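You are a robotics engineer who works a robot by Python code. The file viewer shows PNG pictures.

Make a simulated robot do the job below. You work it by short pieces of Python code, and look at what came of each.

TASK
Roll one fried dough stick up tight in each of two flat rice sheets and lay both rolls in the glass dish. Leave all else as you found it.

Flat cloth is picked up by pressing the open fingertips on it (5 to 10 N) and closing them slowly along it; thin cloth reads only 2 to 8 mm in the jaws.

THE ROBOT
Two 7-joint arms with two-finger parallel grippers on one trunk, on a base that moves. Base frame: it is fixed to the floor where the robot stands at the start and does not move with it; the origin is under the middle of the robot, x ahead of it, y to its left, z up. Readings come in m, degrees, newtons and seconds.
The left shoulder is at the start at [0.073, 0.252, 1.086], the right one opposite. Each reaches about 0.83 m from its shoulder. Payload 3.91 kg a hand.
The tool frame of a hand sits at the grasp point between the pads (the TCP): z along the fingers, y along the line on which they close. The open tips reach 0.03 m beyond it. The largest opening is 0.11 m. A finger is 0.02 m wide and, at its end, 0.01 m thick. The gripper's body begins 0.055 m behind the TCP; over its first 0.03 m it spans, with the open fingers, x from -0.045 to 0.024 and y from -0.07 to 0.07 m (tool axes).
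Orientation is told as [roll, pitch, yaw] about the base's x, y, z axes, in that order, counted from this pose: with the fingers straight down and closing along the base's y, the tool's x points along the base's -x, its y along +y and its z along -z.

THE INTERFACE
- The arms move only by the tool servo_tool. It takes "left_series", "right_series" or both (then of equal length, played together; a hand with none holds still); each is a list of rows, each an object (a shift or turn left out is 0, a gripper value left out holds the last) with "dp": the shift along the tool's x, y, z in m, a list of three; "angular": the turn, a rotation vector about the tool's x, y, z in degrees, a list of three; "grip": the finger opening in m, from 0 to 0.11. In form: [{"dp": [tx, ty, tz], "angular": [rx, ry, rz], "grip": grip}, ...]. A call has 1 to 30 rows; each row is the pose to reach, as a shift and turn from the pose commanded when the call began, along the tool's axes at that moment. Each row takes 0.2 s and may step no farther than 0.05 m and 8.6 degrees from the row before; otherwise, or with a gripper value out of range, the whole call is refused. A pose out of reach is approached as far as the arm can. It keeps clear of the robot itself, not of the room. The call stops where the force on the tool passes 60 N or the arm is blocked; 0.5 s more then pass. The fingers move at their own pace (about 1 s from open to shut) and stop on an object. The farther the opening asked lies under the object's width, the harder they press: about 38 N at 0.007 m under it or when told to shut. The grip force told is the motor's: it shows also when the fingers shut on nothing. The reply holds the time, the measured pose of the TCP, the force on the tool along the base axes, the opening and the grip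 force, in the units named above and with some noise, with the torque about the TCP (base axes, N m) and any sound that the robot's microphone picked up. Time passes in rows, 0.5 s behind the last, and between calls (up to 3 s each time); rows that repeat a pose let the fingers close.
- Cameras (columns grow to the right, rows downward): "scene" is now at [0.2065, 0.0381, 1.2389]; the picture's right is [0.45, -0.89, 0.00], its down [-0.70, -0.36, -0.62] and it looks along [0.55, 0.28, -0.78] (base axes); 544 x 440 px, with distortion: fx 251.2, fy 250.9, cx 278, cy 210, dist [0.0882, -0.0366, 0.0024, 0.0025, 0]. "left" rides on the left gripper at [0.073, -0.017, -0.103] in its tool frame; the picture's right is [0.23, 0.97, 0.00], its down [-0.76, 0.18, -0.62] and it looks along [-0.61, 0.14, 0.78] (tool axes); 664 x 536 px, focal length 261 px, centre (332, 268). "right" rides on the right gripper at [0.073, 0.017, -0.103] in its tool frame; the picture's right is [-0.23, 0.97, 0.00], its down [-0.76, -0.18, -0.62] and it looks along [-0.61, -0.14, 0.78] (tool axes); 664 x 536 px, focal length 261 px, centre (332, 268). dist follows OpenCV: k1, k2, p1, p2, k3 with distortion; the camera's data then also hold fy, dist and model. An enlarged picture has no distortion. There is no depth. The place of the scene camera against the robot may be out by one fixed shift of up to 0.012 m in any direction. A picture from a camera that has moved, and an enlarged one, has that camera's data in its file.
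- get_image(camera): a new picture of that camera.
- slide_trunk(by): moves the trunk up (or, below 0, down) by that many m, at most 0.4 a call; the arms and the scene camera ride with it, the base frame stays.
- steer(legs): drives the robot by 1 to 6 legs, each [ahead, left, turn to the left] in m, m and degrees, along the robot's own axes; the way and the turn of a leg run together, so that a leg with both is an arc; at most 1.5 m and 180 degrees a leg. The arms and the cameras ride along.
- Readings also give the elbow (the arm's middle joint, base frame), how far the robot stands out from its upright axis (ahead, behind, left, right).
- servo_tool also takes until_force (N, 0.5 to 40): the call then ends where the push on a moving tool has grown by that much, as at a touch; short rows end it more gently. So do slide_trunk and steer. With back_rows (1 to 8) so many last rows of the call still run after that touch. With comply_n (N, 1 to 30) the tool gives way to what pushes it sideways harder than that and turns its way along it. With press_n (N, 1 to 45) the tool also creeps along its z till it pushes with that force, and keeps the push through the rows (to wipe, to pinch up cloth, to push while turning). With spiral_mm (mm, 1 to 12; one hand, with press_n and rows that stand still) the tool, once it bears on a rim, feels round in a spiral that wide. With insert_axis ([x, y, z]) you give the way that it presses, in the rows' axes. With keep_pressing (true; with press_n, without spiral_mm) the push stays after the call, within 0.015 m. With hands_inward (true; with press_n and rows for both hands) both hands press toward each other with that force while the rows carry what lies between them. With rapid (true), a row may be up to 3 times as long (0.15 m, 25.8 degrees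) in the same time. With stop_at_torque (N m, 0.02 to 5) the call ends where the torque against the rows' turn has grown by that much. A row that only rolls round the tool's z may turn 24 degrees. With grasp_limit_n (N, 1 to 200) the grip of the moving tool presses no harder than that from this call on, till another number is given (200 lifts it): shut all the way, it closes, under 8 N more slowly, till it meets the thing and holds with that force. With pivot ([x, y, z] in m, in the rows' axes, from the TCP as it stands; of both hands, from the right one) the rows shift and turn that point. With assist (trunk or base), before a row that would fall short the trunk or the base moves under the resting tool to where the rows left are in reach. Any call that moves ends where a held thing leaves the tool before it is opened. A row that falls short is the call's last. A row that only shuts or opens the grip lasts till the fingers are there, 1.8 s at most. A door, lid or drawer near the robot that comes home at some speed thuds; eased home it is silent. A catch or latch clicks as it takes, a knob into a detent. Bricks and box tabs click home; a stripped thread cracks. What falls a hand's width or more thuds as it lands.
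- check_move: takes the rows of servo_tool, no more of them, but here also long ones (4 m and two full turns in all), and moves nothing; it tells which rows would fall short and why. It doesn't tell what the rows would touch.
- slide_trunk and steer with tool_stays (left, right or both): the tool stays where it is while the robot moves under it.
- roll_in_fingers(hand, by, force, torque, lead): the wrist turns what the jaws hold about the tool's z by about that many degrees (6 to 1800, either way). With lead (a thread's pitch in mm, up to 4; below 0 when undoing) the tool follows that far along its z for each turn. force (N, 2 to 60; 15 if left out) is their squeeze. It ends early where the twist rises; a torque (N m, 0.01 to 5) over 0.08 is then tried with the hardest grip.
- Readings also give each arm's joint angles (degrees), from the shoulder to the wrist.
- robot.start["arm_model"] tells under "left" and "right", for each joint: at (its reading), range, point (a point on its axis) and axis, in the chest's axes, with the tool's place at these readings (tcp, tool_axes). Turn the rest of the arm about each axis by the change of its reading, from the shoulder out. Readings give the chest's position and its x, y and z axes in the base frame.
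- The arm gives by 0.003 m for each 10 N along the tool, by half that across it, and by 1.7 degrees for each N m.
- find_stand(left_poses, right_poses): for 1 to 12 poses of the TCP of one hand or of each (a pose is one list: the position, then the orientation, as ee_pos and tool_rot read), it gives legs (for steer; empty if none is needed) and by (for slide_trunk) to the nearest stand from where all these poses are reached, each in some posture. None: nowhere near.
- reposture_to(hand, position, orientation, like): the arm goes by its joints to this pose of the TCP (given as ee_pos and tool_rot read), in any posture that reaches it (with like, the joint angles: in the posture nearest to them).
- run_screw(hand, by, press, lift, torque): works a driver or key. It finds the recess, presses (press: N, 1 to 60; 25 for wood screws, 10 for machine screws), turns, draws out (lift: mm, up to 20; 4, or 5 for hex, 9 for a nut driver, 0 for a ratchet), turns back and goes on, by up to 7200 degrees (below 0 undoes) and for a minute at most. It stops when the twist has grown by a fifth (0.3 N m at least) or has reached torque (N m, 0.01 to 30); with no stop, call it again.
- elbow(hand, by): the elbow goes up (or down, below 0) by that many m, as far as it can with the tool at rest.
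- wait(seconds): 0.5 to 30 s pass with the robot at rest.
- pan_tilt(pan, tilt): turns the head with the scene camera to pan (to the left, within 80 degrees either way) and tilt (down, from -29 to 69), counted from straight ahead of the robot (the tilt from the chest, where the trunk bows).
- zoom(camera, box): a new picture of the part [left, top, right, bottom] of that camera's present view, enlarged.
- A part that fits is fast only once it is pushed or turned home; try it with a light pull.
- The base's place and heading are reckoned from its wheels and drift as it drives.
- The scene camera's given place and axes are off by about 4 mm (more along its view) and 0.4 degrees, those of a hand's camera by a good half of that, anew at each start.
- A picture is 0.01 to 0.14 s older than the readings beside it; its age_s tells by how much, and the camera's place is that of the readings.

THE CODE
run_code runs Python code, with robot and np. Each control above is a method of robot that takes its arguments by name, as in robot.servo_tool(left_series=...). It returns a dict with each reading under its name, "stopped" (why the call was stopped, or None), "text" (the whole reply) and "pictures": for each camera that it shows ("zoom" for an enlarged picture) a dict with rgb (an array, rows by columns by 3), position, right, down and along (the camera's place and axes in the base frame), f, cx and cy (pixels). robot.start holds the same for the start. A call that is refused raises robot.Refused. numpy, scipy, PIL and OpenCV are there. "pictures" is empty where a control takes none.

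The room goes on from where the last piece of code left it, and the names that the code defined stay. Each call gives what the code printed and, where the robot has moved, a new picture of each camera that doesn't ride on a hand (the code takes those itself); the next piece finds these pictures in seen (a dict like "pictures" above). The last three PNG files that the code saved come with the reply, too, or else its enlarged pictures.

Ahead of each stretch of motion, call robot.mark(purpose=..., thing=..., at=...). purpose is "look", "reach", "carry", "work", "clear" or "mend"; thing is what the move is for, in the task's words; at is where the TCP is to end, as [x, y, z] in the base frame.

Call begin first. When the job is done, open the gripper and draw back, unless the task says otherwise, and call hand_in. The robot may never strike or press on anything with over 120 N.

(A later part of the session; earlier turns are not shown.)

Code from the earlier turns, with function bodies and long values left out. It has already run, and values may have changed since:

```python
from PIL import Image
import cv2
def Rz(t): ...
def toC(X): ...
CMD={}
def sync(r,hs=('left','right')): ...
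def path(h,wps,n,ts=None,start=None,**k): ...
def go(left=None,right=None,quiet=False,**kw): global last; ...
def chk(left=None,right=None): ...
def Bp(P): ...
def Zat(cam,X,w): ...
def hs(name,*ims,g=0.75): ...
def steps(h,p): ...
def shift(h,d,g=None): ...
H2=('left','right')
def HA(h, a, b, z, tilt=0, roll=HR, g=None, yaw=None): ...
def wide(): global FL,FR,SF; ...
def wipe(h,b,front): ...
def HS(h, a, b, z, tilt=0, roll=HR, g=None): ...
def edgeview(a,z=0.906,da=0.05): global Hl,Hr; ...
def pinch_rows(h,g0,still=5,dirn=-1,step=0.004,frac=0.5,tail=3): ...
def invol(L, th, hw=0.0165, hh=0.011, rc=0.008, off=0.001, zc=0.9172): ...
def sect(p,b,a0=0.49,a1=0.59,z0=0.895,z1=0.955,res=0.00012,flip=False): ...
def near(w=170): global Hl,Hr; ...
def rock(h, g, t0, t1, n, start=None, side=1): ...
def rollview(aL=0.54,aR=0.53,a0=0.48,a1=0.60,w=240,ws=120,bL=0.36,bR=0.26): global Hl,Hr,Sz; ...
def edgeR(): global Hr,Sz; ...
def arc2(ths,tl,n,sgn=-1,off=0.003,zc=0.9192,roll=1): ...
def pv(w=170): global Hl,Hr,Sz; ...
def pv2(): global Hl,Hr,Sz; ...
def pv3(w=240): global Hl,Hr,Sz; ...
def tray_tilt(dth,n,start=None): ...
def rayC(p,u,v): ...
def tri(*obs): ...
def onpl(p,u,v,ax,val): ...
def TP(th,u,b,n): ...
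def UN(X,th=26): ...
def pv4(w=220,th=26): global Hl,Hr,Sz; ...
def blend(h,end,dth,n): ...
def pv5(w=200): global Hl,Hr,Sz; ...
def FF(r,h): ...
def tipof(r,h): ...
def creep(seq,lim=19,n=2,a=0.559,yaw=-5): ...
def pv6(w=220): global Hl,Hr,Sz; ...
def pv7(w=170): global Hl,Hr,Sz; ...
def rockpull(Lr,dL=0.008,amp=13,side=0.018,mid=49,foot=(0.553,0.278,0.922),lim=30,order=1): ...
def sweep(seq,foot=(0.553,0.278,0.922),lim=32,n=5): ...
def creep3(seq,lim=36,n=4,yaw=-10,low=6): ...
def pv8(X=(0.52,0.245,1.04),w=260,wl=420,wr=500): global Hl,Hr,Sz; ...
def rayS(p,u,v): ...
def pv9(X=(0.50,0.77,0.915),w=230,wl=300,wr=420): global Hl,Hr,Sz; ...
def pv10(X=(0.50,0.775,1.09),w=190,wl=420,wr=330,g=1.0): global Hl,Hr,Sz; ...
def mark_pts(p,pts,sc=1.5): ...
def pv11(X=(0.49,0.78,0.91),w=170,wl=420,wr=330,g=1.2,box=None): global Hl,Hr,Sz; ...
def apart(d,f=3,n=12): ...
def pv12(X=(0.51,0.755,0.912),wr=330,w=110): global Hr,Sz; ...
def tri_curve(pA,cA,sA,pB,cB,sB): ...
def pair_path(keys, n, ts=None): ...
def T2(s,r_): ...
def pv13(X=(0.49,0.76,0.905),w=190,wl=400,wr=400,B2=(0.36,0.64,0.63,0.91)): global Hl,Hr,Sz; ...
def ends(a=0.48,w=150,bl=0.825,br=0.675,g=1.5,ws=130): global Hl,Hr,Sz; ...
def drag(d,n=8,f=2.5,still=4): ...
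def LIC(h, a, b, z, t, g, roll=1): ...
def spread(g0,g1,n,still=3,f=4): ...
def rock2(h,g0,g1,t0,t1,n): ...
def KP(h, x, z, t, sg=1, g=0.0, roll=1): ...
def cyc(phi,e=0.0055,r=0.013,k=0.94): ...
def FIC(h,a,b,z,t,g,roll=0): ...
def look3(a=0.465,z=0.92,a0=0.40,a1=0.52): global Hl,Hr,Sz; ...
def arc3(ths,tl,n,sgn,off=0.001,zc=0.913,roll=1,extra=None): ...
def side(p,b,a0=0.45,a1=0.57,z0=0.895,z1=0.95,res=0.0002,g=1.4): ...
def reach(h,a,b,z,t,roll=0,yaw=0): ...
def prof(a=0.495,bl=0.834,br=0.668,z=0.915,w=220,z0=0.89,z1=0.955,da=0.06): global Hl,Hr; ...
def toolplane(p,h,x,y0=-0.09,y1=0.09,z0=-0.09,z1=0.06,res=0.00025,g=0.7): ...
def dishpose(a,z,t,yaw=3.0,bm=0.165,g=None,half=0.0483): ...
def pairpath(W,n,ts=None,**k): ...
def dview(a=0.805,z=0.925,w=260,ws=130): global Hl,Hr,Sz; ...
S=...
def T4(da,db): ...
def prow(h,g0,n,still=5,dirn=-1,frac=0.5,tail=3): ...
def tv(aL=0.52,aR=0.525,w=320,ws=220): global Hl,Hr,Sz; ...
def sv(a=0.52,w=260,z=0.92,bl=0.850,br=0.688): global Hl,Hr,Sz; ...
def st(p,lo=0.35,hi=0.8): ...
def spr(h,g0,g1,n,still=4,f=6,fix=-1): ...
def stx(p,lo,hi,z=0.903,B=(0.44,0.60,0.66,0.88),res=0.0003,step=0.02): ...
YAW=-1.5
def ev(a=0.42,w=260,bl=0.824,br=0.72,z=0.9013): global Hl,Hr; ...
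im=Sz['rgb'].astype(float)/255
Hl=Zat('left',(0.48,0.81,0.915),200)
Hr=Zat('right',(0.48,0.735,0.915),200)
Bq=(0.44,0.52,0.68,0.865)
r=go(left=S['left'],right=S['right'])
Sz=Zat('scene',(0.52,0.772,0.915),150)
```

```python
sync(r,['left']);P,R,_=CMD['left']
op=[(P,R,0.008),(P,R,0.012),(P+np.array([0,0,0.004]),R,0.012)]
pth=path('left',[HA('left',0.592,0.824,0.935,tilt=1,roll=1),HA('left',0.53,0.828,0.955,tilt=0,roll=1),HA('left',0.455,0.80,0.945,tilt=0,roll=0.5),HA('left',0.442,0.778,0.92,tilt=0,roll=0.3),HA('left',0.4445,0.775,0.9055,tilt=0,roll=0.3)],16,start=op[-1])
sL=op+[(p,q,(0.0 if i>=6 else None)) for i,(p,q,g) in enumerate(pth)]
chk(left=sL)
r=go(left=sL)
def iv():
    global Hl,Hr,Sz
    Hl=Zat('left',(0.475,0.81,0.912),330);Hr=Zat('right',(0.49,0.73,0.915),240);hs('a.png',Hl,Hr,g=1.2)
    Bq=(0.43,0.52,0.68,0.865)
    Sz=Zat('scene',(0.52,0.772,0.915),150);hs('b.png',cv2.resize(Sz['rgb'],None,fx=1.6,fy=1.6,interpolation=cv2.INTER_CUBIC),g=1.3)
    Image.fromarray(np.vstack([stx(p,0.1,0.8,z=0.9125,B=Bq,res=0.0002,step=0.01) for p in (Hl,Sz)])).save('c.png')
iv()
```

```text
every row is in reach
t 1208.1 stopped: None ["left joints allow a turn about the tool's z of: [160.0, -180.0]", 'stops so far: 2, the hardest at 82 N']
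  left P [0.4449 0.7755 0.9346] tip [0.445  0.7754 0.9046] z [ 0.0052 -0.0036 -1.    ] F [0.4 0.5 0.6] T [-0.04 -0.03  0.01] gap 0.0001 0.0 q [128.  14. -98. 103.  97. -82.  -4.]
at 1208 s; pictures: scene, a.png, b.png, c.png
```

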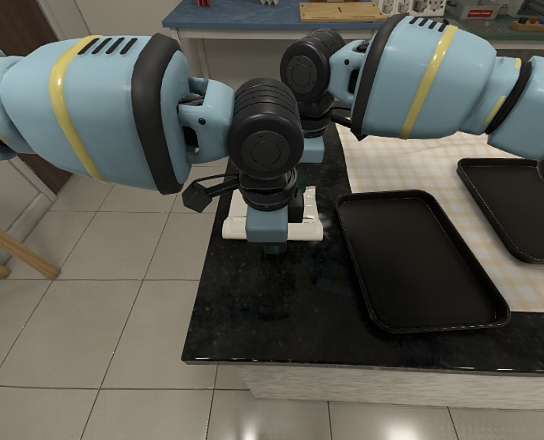

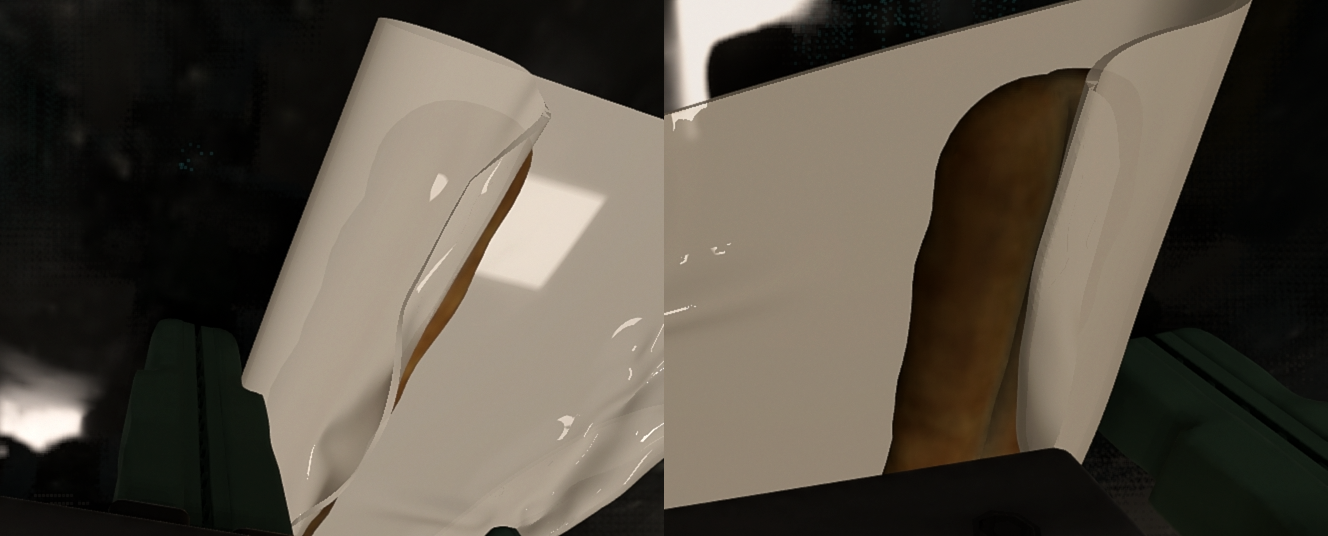

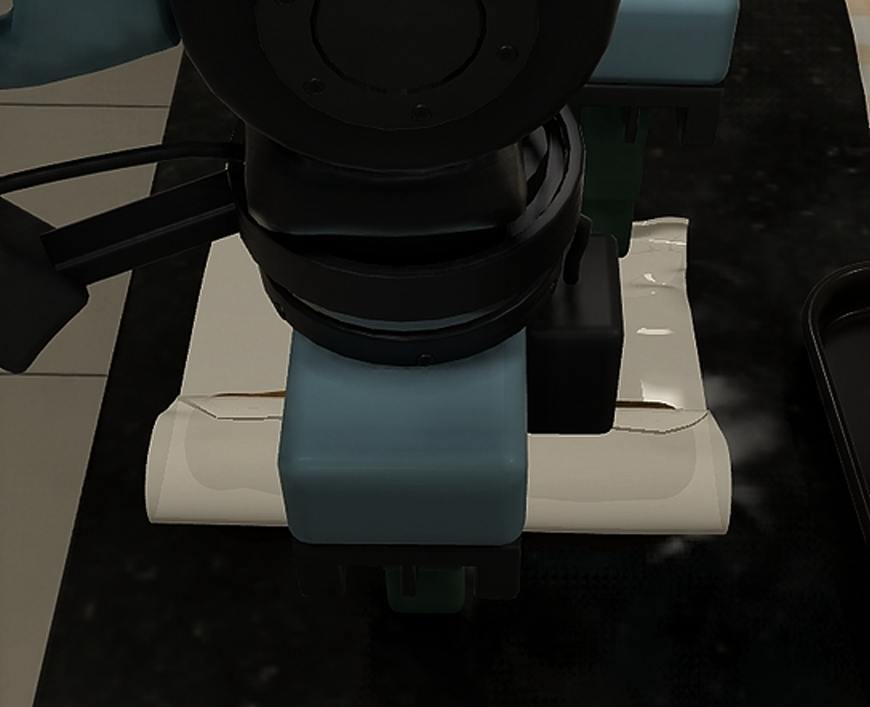

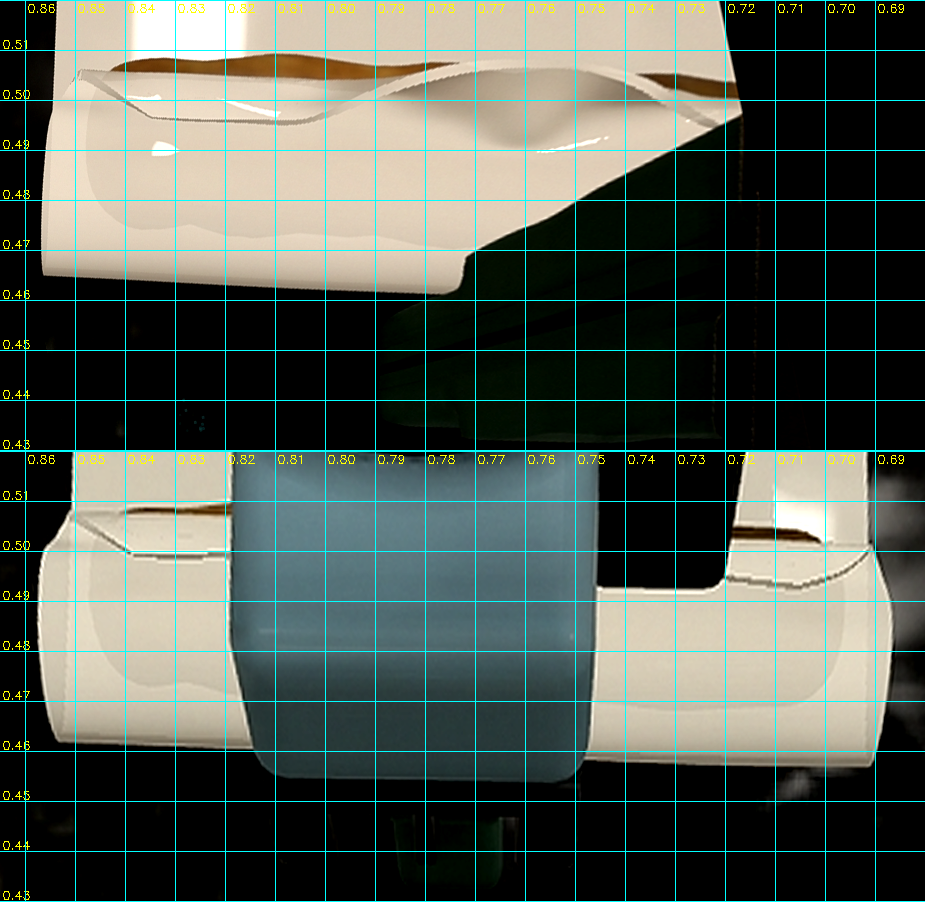

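```python
sL=path('left',[shift('left',[0.004,0,-0.0015]),shift('left',[0.0128,0,0.0068])],9)
r=go(left=sL)
iv()
```

```text
t 1210.4 stopped: None ["left joints allow a turn about the tool's z of: [160.0, -180.0]", 'stops so far: 2, the hardest at 82 N']
  left P [0.4578 0.7753 0.942 ] tip [0.458  0.7752 0.912 ] z [ 0.0052 -0.0036 -1.    ] F [-0.  -0.8 -0.1] T [ 0.    0.   -0.01] gap 0.0001 0.0 q [128.  14. -97. 101.  98. -83.  -6.]
at 1210 s; pictures: scene, a.png, b.png, c.png
```

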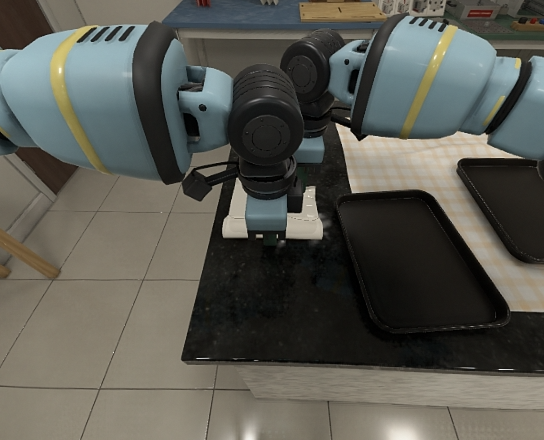

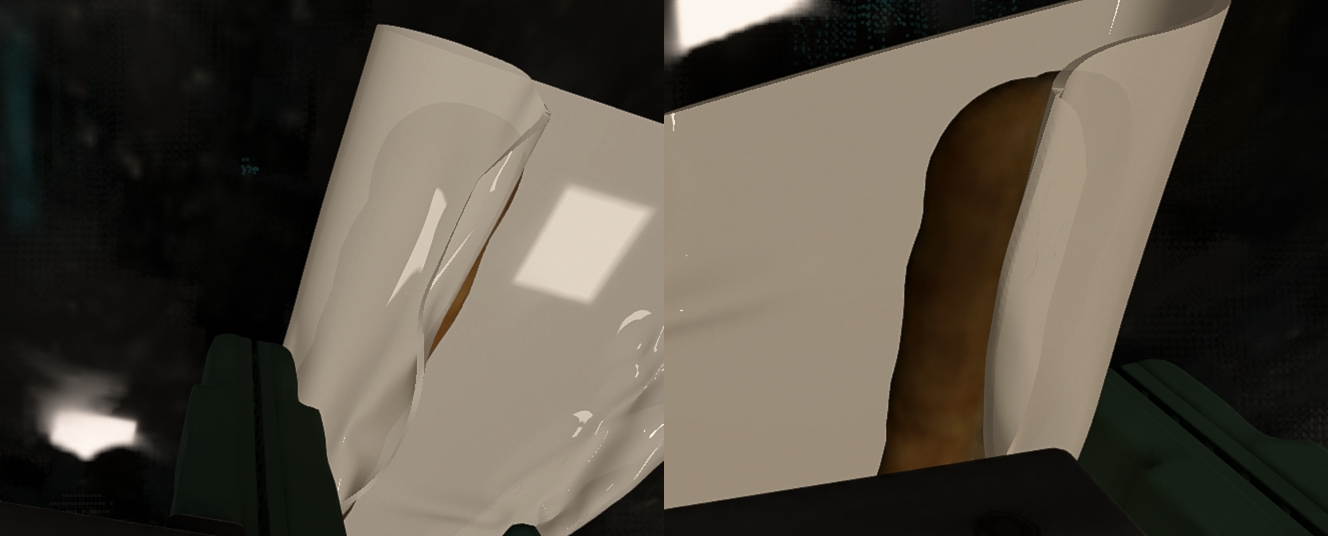

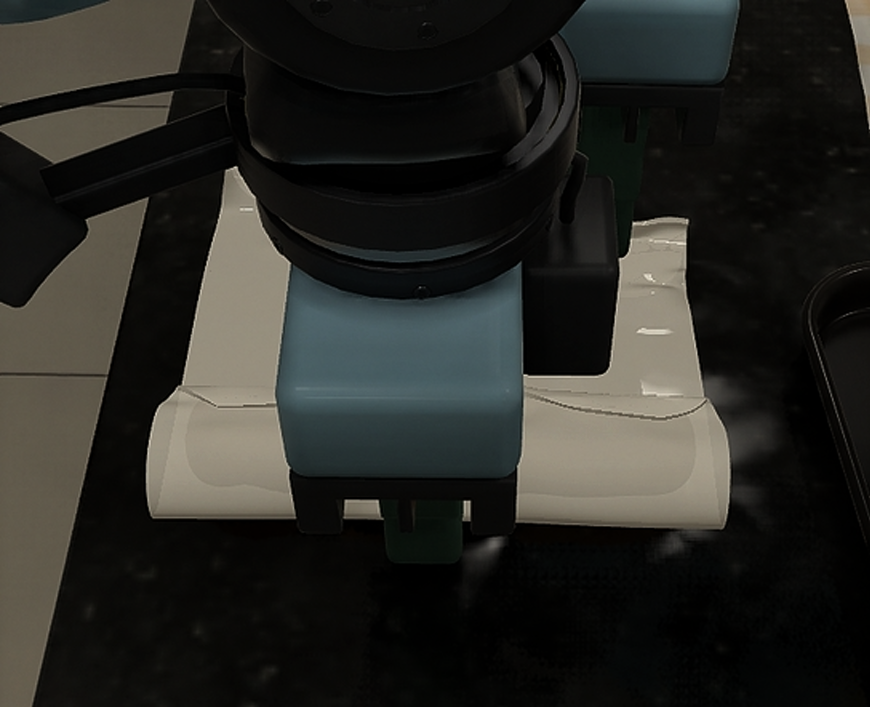

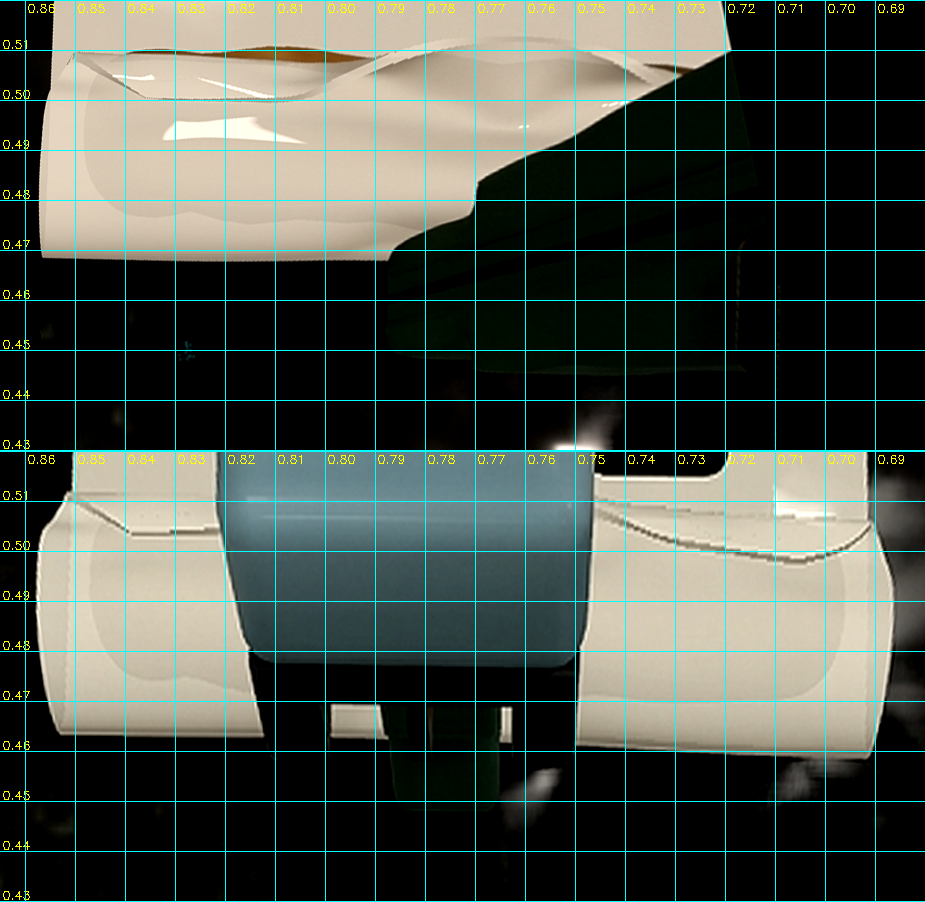

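```python
robot.mark(purpose='reach',thing='far edge of the second rice sheet',at=Bp([0.597,0.825,0.932]))
pth=path('left',[HA('left',0.453,0.777,0.922,tilt=0,roll=0.3),HA('left',0.46,0.80,0.948,tilt=0,roll=0.5),HA('left',0.53,0.828,0.955,tilt=1,roll=0.8),HA('left',0.597,0.825,0.932,tilt=2.5,roll=0.7)],13)
sL=[(p,q,(0.026 if i>=3 else None)) for i,(p,q,g) in enumerate(pth)]
chk(left=sL)
r=go(left=sL)
ev(a=0.595,w=260,bl=0.824,br=0.718,z=0.905)
Sz=Zat('scene',(0.54,0.772,0.915),150);hs('b.png',cv2.resize(Sz['rgb'],None,fx=1.6,fy=1.6,interpolation=cv2.INTER_CUBIC),g=1.3)
```

```text
every row is in reach
t 1213.4 stopped: None ["left joints allow a turn about the tool's z of: [130.0, -130.0]", 'stops so far: 2, the hardest at 82 N']
  left P [0.599  0.8274 0.9609] tip [0.5978 0.8269 0.9309] z [-0.0422 -0.0147 -0.999 ] F [-0.2  0.6  0.5] T [ 0.01 -0.    0.02] gap 0.0263 0.0 q [126.  12. -95.  67. 100. -90. -36.]
at 1213 s; pictures: scene, a.png, o.png, b.png
```

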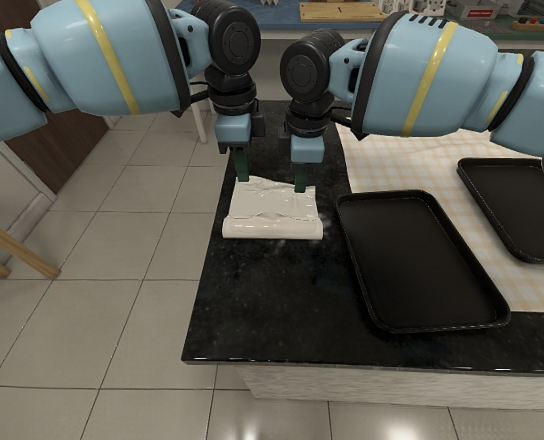

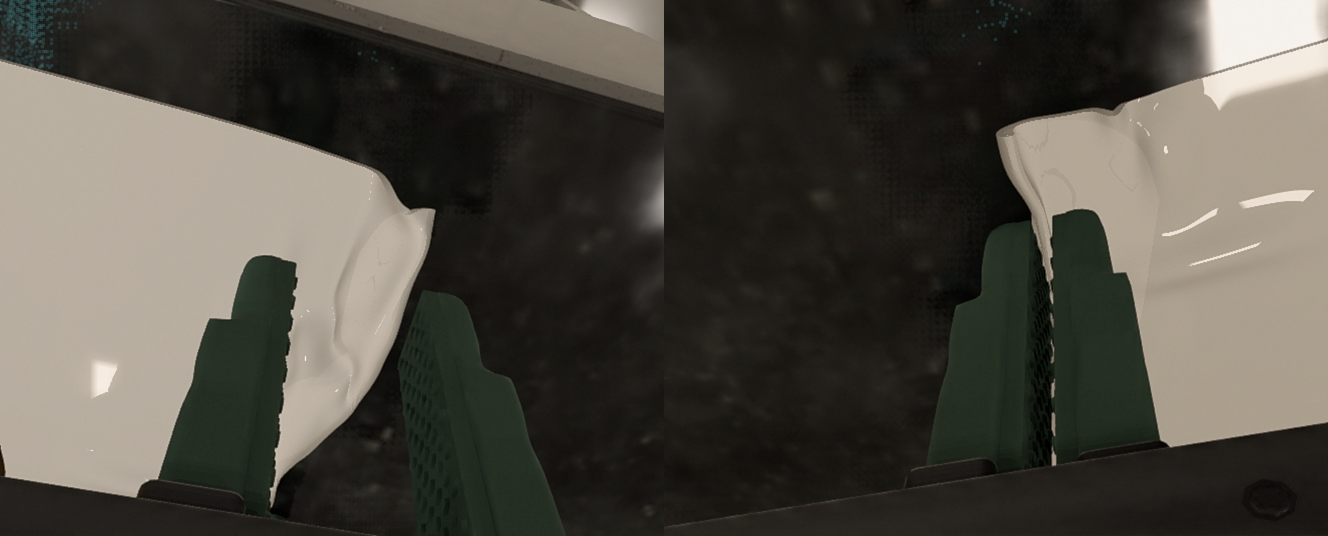

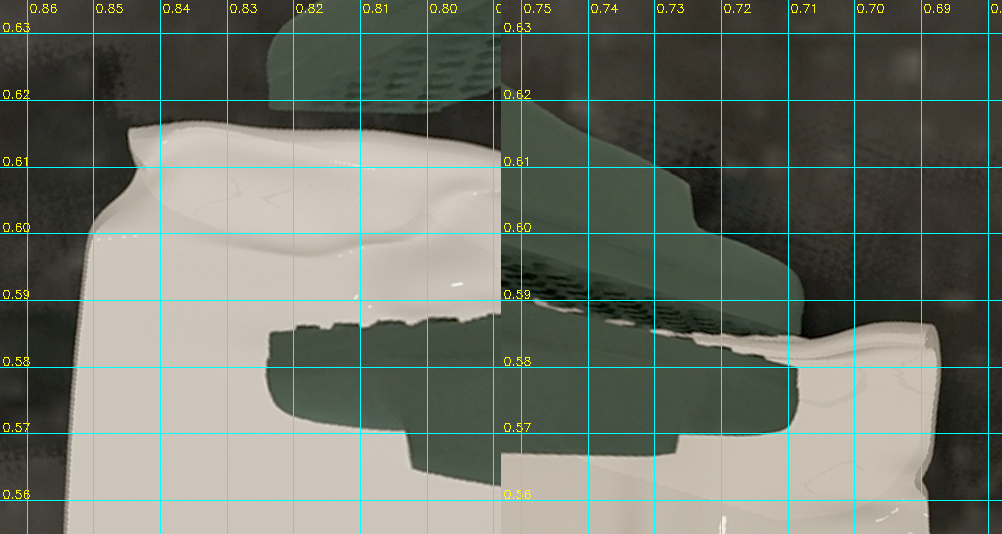

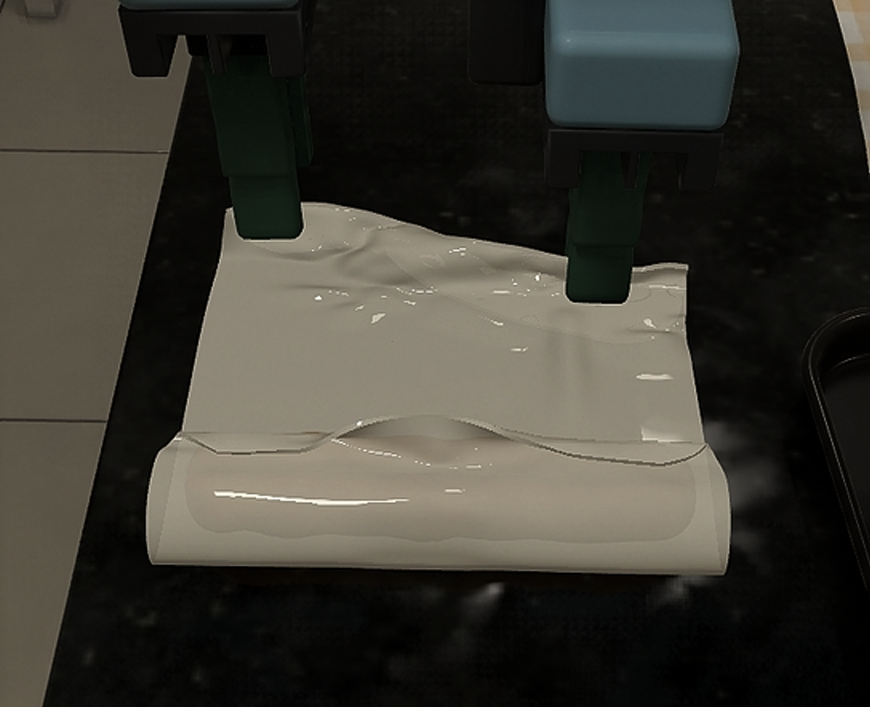

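```python
sync(r,['left'])
r=go(left=path('left',[HA('left',0.6055,0.825,0.918,tilt=2.5,roll=0.7),HA('left',0.6065,0.825,0.9045,tilt=2.5,roll=0.7)],5))
r=go(left=prow('left',0.0263,6,still=2,dirn=-1,frac=0.47,tail=2),press_n=3.5,grasp_limit_n=12)
ev(a=0.595,w=260,bl=0.824,br=0.718,z=0.905)
Hl=Zat('left',(0.50,0.83,0.912),200);Hr=Zat('right',(0.50,0.71,0.912),200)
Bq=(0.45,0.53,0.68,0.865)
Sz=Zat('scene',(0.52,0.772,0.915),150)
Image.fromarray(np.vstack([np.hstack([stx(p,0,0.8,z=0.9125,B=Bq,res=0.0003,step=0.01) for p in (Hl,Hr)]),np.hstack([stx(Sz,0.3,0.8,z=0.9125,B=Bq,res=0.0003,step=0.01)]*2)])).save('c.png')
```

```text
t 1214.7 stopped: None ["left joints allow a turn about the tool's z of: [130.0, -140.0]", 'stops so far: 2, the hardest at 82 N']
  left P [0.6068 0.8242 0.9345] tip [0.6055 0.824  0.9045] z [-0.042  -0.006  -0.9991] F [0.2 0.5 0.4] T [-0.01 -0.01 -0.01] gap 0.0263 0.1 q [124.  10. -96.  64.  99. -88. -38.]
t 1217.5 stopped: None ["left joints allow a turn about the tool's z of: [130.0, -210.0]", 'stops so far: 2, the hardest at 82 N']
  left P [0.5968 0.8245 0.9319] tip [0.5954 0.8243 0.9019] z [-0.0456 -0.0074 -0.9989] F [-1.2  0.1  4.1] T [0.01 0.02 0.  ] gap 0.0036 12.5 q [123.  12. -96.  67.  98. -88. -36.]
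at 1218 s; pictures: scene, a.png, o.png, c.png
```

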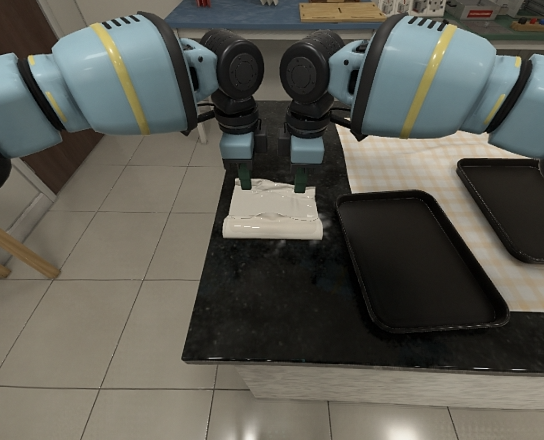

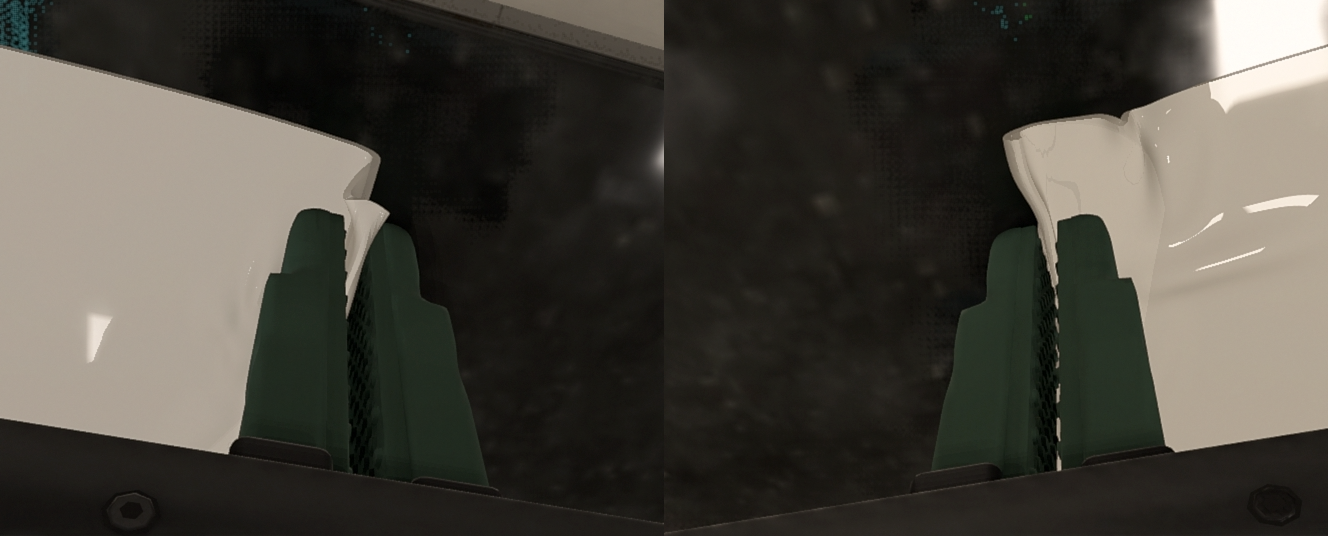

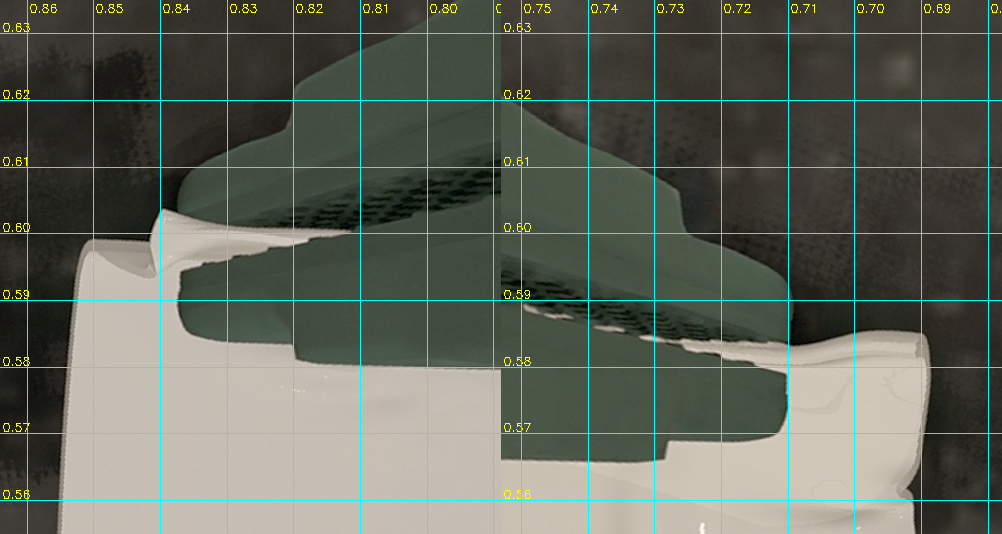

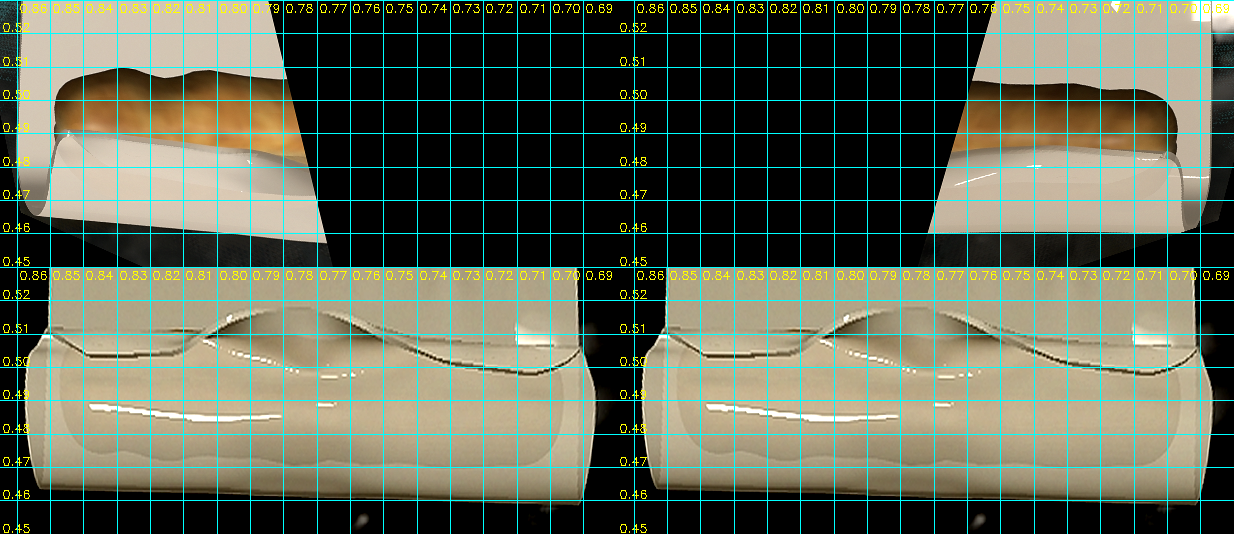

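```python
for h in H2: CMD[h]=(CMD[h][0],CMD[h][1],0.0)
C={'left':(0.4900,0.8272),'right':(0.4870,0.7218)}
LL={'left':0.1034,'right':0.0946}
arc3([15,40,70,100,130,160],[2,-2,-10,-18,-27,-34],22,+1,off=0.003,zc=0.9150)
robot.mark(purpose='work',thing='roll the second rice sheet round the stick',at=Bp([0.43,0.774,0.97]))
r=go(left=S['left'],right=S['right'])
prof(a=0.475,bl=0.855,br=0.690,z=0.925,w=240,z0=0.89,z1=0.97)
```

```text
left end [0.445  0.8284 0.9483]
right end [0.4503 0.7228 0.9453]
(np.float64(0.015509356213941007), np.float64(3.282459041327158)) (np.float64(0.013877446669499516), np.float64(3.0085504455834364))
every row is in reach
t 1222.4 stopped: None ["left joints allow a turn about the tool's z of: [160.0, -150.0]", "right joints allow a turn about the tool's z of: [160.0, -210.0]", 'stops so far: 2, the hardest at 82 N']
  left P [0.4292 0.8297 0.9697] tip [0.446  0.8287 0.9449] z [ 0.5612 -0.034  -0.827 ] F [0.6 0.  0.3] T [ 0.01 -0.01 -0.01] gap 0.0036 12.3 q [ 136.   24. -101.  133.   66.  -86.   20.]
  right P [0.4347 0.7221 0.968 ] tip [0.4514 0.7221 0.9431] z [ 0.5564 -0.0001 -0.8309] F [ 1.3  0.1 -0.4] T [0.01 0.04 0.01] gap 0.0033 11.1 q [ 135.   22. -101.  131.   66.  -88.   22.]
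at 1222 s; pictures: scene, a.png, o.png
```

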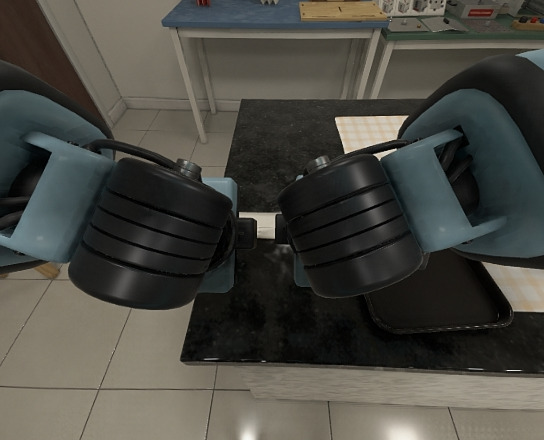

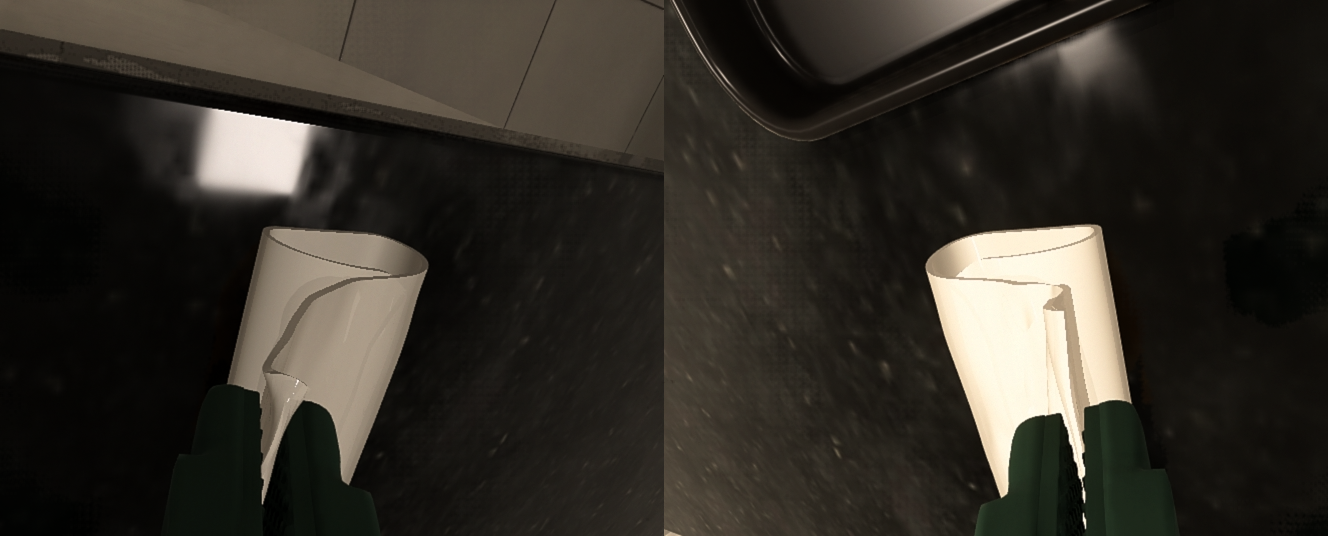

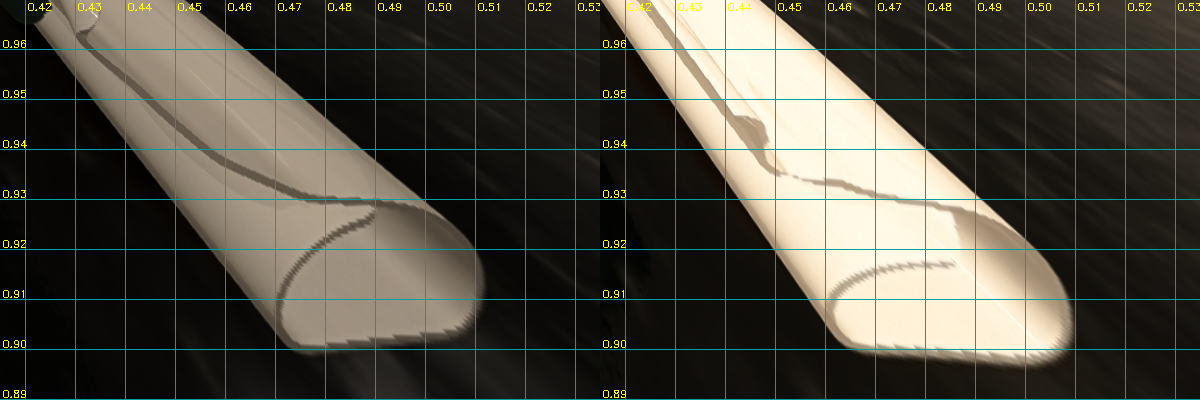

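```python
LL={'left':0.1034+0.002,'right':0.0946+0.002}
for h,te in (('left',201),('right',205)):
    wp=[]
    for th,t in zip([175,190,te],[-36,-37,-37]):
        uu,z=invol(LL[h]-0.0055,th,rc=0.011,off=0.003,zc=0.9155);X=np.array([C[h][0],C[h][1],z])+Rz(YAW)@np.array([uu,0,0])
        wp.append(HA(h,X[0],X[1],X[2],tilt=t,roll=1))
    print(h,X);S[h]=path(h,wp,8)
chk(left=S['left'],right=S['right'])
r=go(left=S['left'],right=S['right'])
prof(a=0.475,bl=0.855,br=0.690,z=0.915,w=240,z0=0.89,z1=0.96)
```

```text
left [0.4424 0.8284 0.9143]
right [0.4484 0.7228 0.9155]
every row is in reach
t 1224.4 stopped: None ["left joints allow a turn about the tool's z of: [170.0, -150.0]", "right joints allow a turn about the tool's z of: [160.0, -220.0]", 'stops so far: 2, the hardest at 82 N']
  left P [0.4238 0.8296 0.9357] tip [0.4418 0.8285 0.9117] z [ 0.5995 -0.0356 -0.7996] F [-0.7 -0.5 -0.6] T [ 0.04 -0.    0.02] gap 0.0036 12.0 q [ 133.   22. -107.  135.   56.  -87.   26.]
  right P [0.4297 0.7221 0.9379] tip [0.4477 0.7221 0.9139] z [ 0.6005 -0.0018 -0.7996] F [ 0.2  0.8 -0.5] T [0.02 0.02 0.  ] gap 0.0033 11.5 q [ 132.   20. -105.  132.   58.  -89.   28.]
at 1225 s; pictures: scene, a.png, o.png
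```

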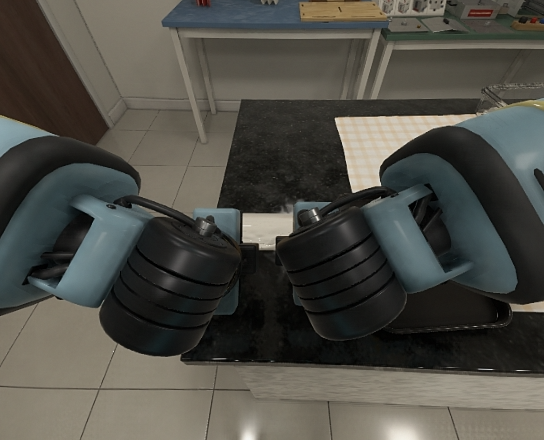

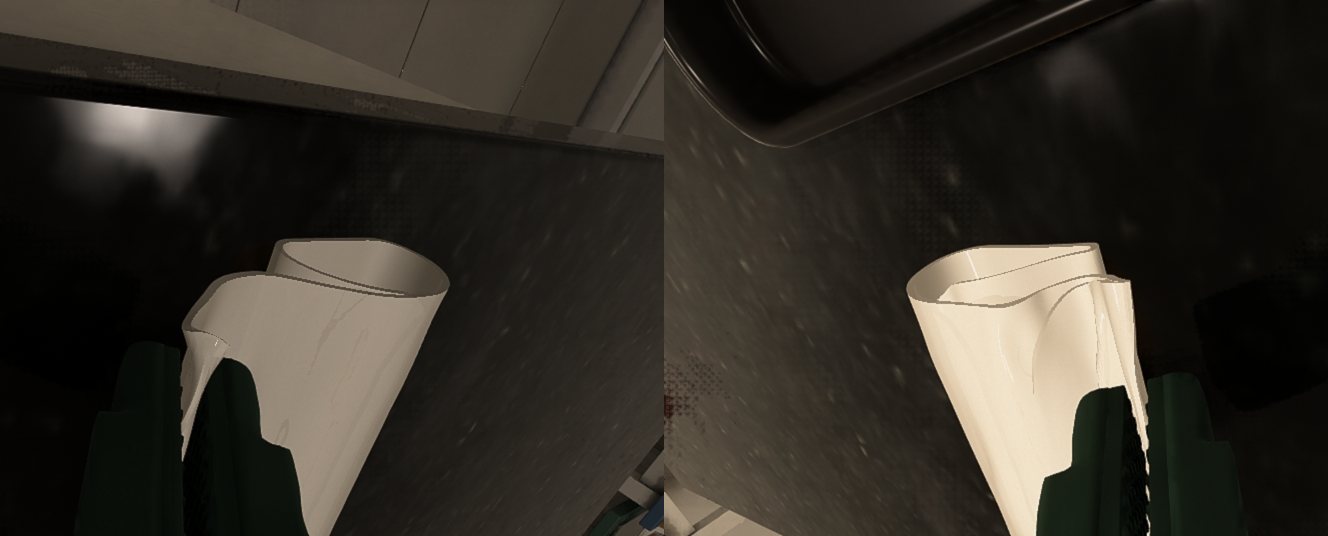

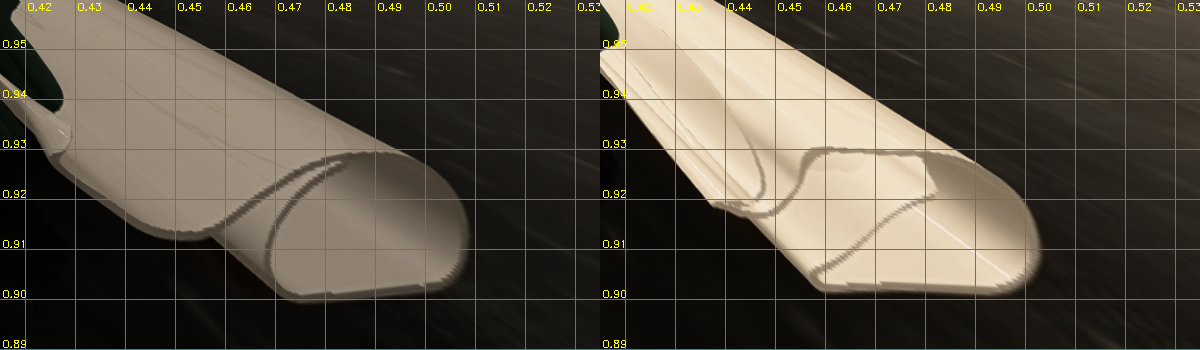

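```python
robot.mark(purpose='clear',thing='outer flap of the second roll',at=Bp([0.475,0.774,0.985]))
sync(r)
for h,b in (('left',0.826),('right',0.721)):
    P,R,_=CMD[h];ax=-R[:,2]
    op=[(P+[0,0,0.0005],R,0.007),(P+[0,0,0.002],R,0.011),(P+ax*0.006+[0,0,0.002],R,0.011),(P+ax*0.016+[0,0,0.003],R,0.011),(P+ax*0.026+[0,0,0.004],R,0.011)]
    pth=path(h,[HA(h,0.44,b,0.955,tilt=-22,roll=1),HA(h,0.472,b,0.958,tilt=-4,roll=1)],9,start=op[-1])
    S[h]=op+[(p,q,(0.03 if i>=2 else None)) for i,(p,q,g) in enumerate(pth)]
print(steps('left',S['left']));chk(left=S['left'],right=S['right'])
r=go(left=S['left'],right=S['right'])
def rv(a=0.47,w=300):
    global Hl,Hr,Sz
    Hl=Zat('left',(a,0.81,0.912),w);Hr=Zat('right',(a,0.735,0.912),w);hs('a.png',Hl,Hr,g=1.3)
    Sz=Zat('scene',(a,0.772,0.915),140);hs('b.png',cv2.resize(Sz['rgb'],None,fx=1.8,fy=1.8,interpolation=cv2.INTER_CUBIC),g=1.3)
    Bq=(a-0.055,a+0.05,0.675,0.87)
    Image.fromarray(np.hstack([stx(p,0.25,0.85,z=0.92,B=Bq,res=0.00028,step=0.01) for p in (Hl,Hr)])).save('c.png')
rv()
```

```text
(np.float64(0.011386038757055935), np.float64(5.040119155883943))
every row is in reach
t 1228.0 stopped: None ["left joints allow a turn about the tool's z of: [160.0, -150.0]", "right joints allow a turn about the tool's z of: [180.0, -160.0]", 'stops so far: 2, the hardest at 82 N']
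  left P [0.4684 0.8276 0.9886] tip [0.4708 0.827  0.9587] z [ 0.0779 -0.0196 -0.9968] F [ 0.5  0.5 -0.2] T [-0.   -0.01  0.02] gap 0.0303 0.1 q [132.  24. -93. 107.  98. -87.  -9.]
  right P [0.4719 0.7226 0.9861] tip [0.4741 0.7233 0.9562] z [ 0.0738  0.0207 -0.9971] F [-0.5  0.5 -0.1] T [-0.02 -0.03  0.  ] gap 0.0303 0.1 q [131.  23. -92. 106.  97. -88.  -6.]
at 1228 s; pictures: scene, a.png, b.png, c.png
```

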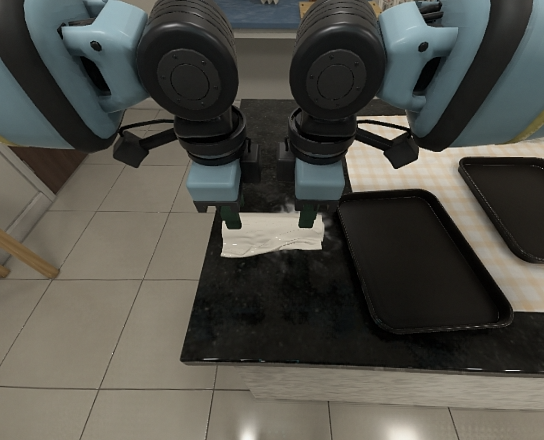

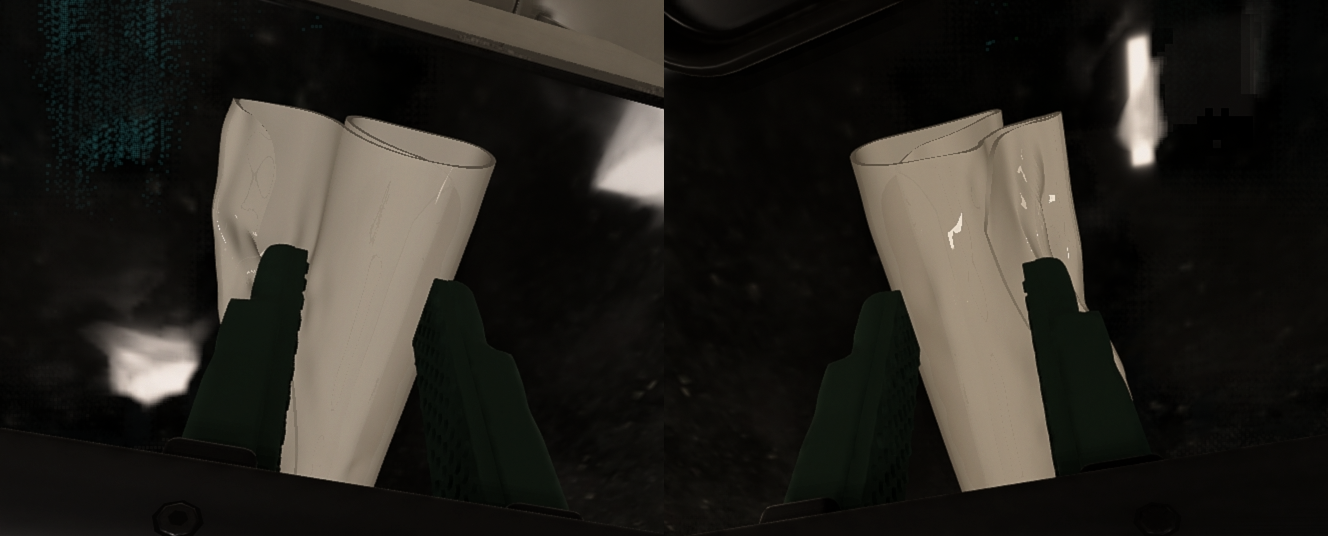

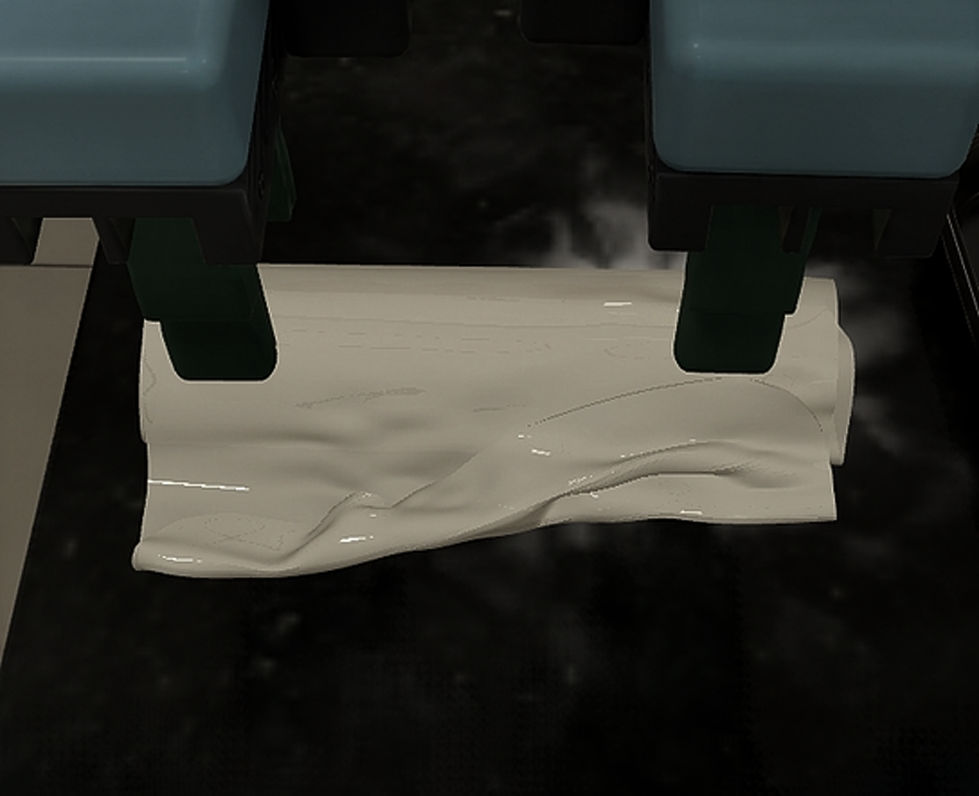

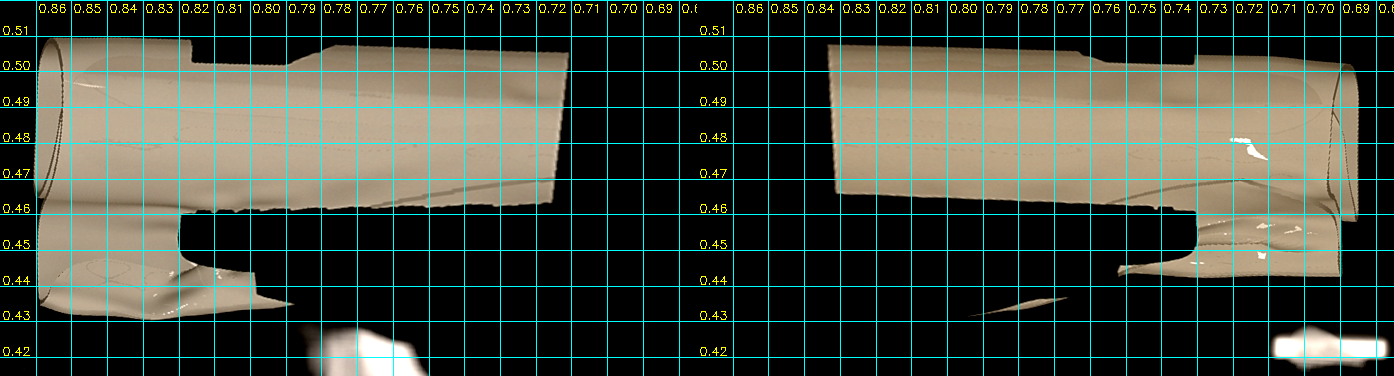

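```python
A=Zat('right',(0.46,0.71,0.92),130);Sz2=Zat('scene',(0.46,0.73,0.92),70);B=Zat('left',(0.465,0.74,0.925),90)
def st2(p,lo,hi): return (np.clip((p['rgb'].astype(float)/255-lo)/(hi-lo),0,1)*255).astype(np.uint8)
hs('a.png',st2(A,0.3,0.85),st2(B,0.3,0.85),g=1.0)
Image.fromarray(cv2.resize(st2(Sz2,0.4,0.8),None,fx=2,fy=2,interpolation=cv2.INTER_CUBIC)).save('b.png')
Image.fromarray(np.hstack([side(A,0.691,0.42,0.53,0.89,0.95),side(Sz2,0.72,0.42,0.53,0.89,0.95)])).save('o.png')
```

```text
at 1228 s; pictures: a.png, b.png, o.png
```

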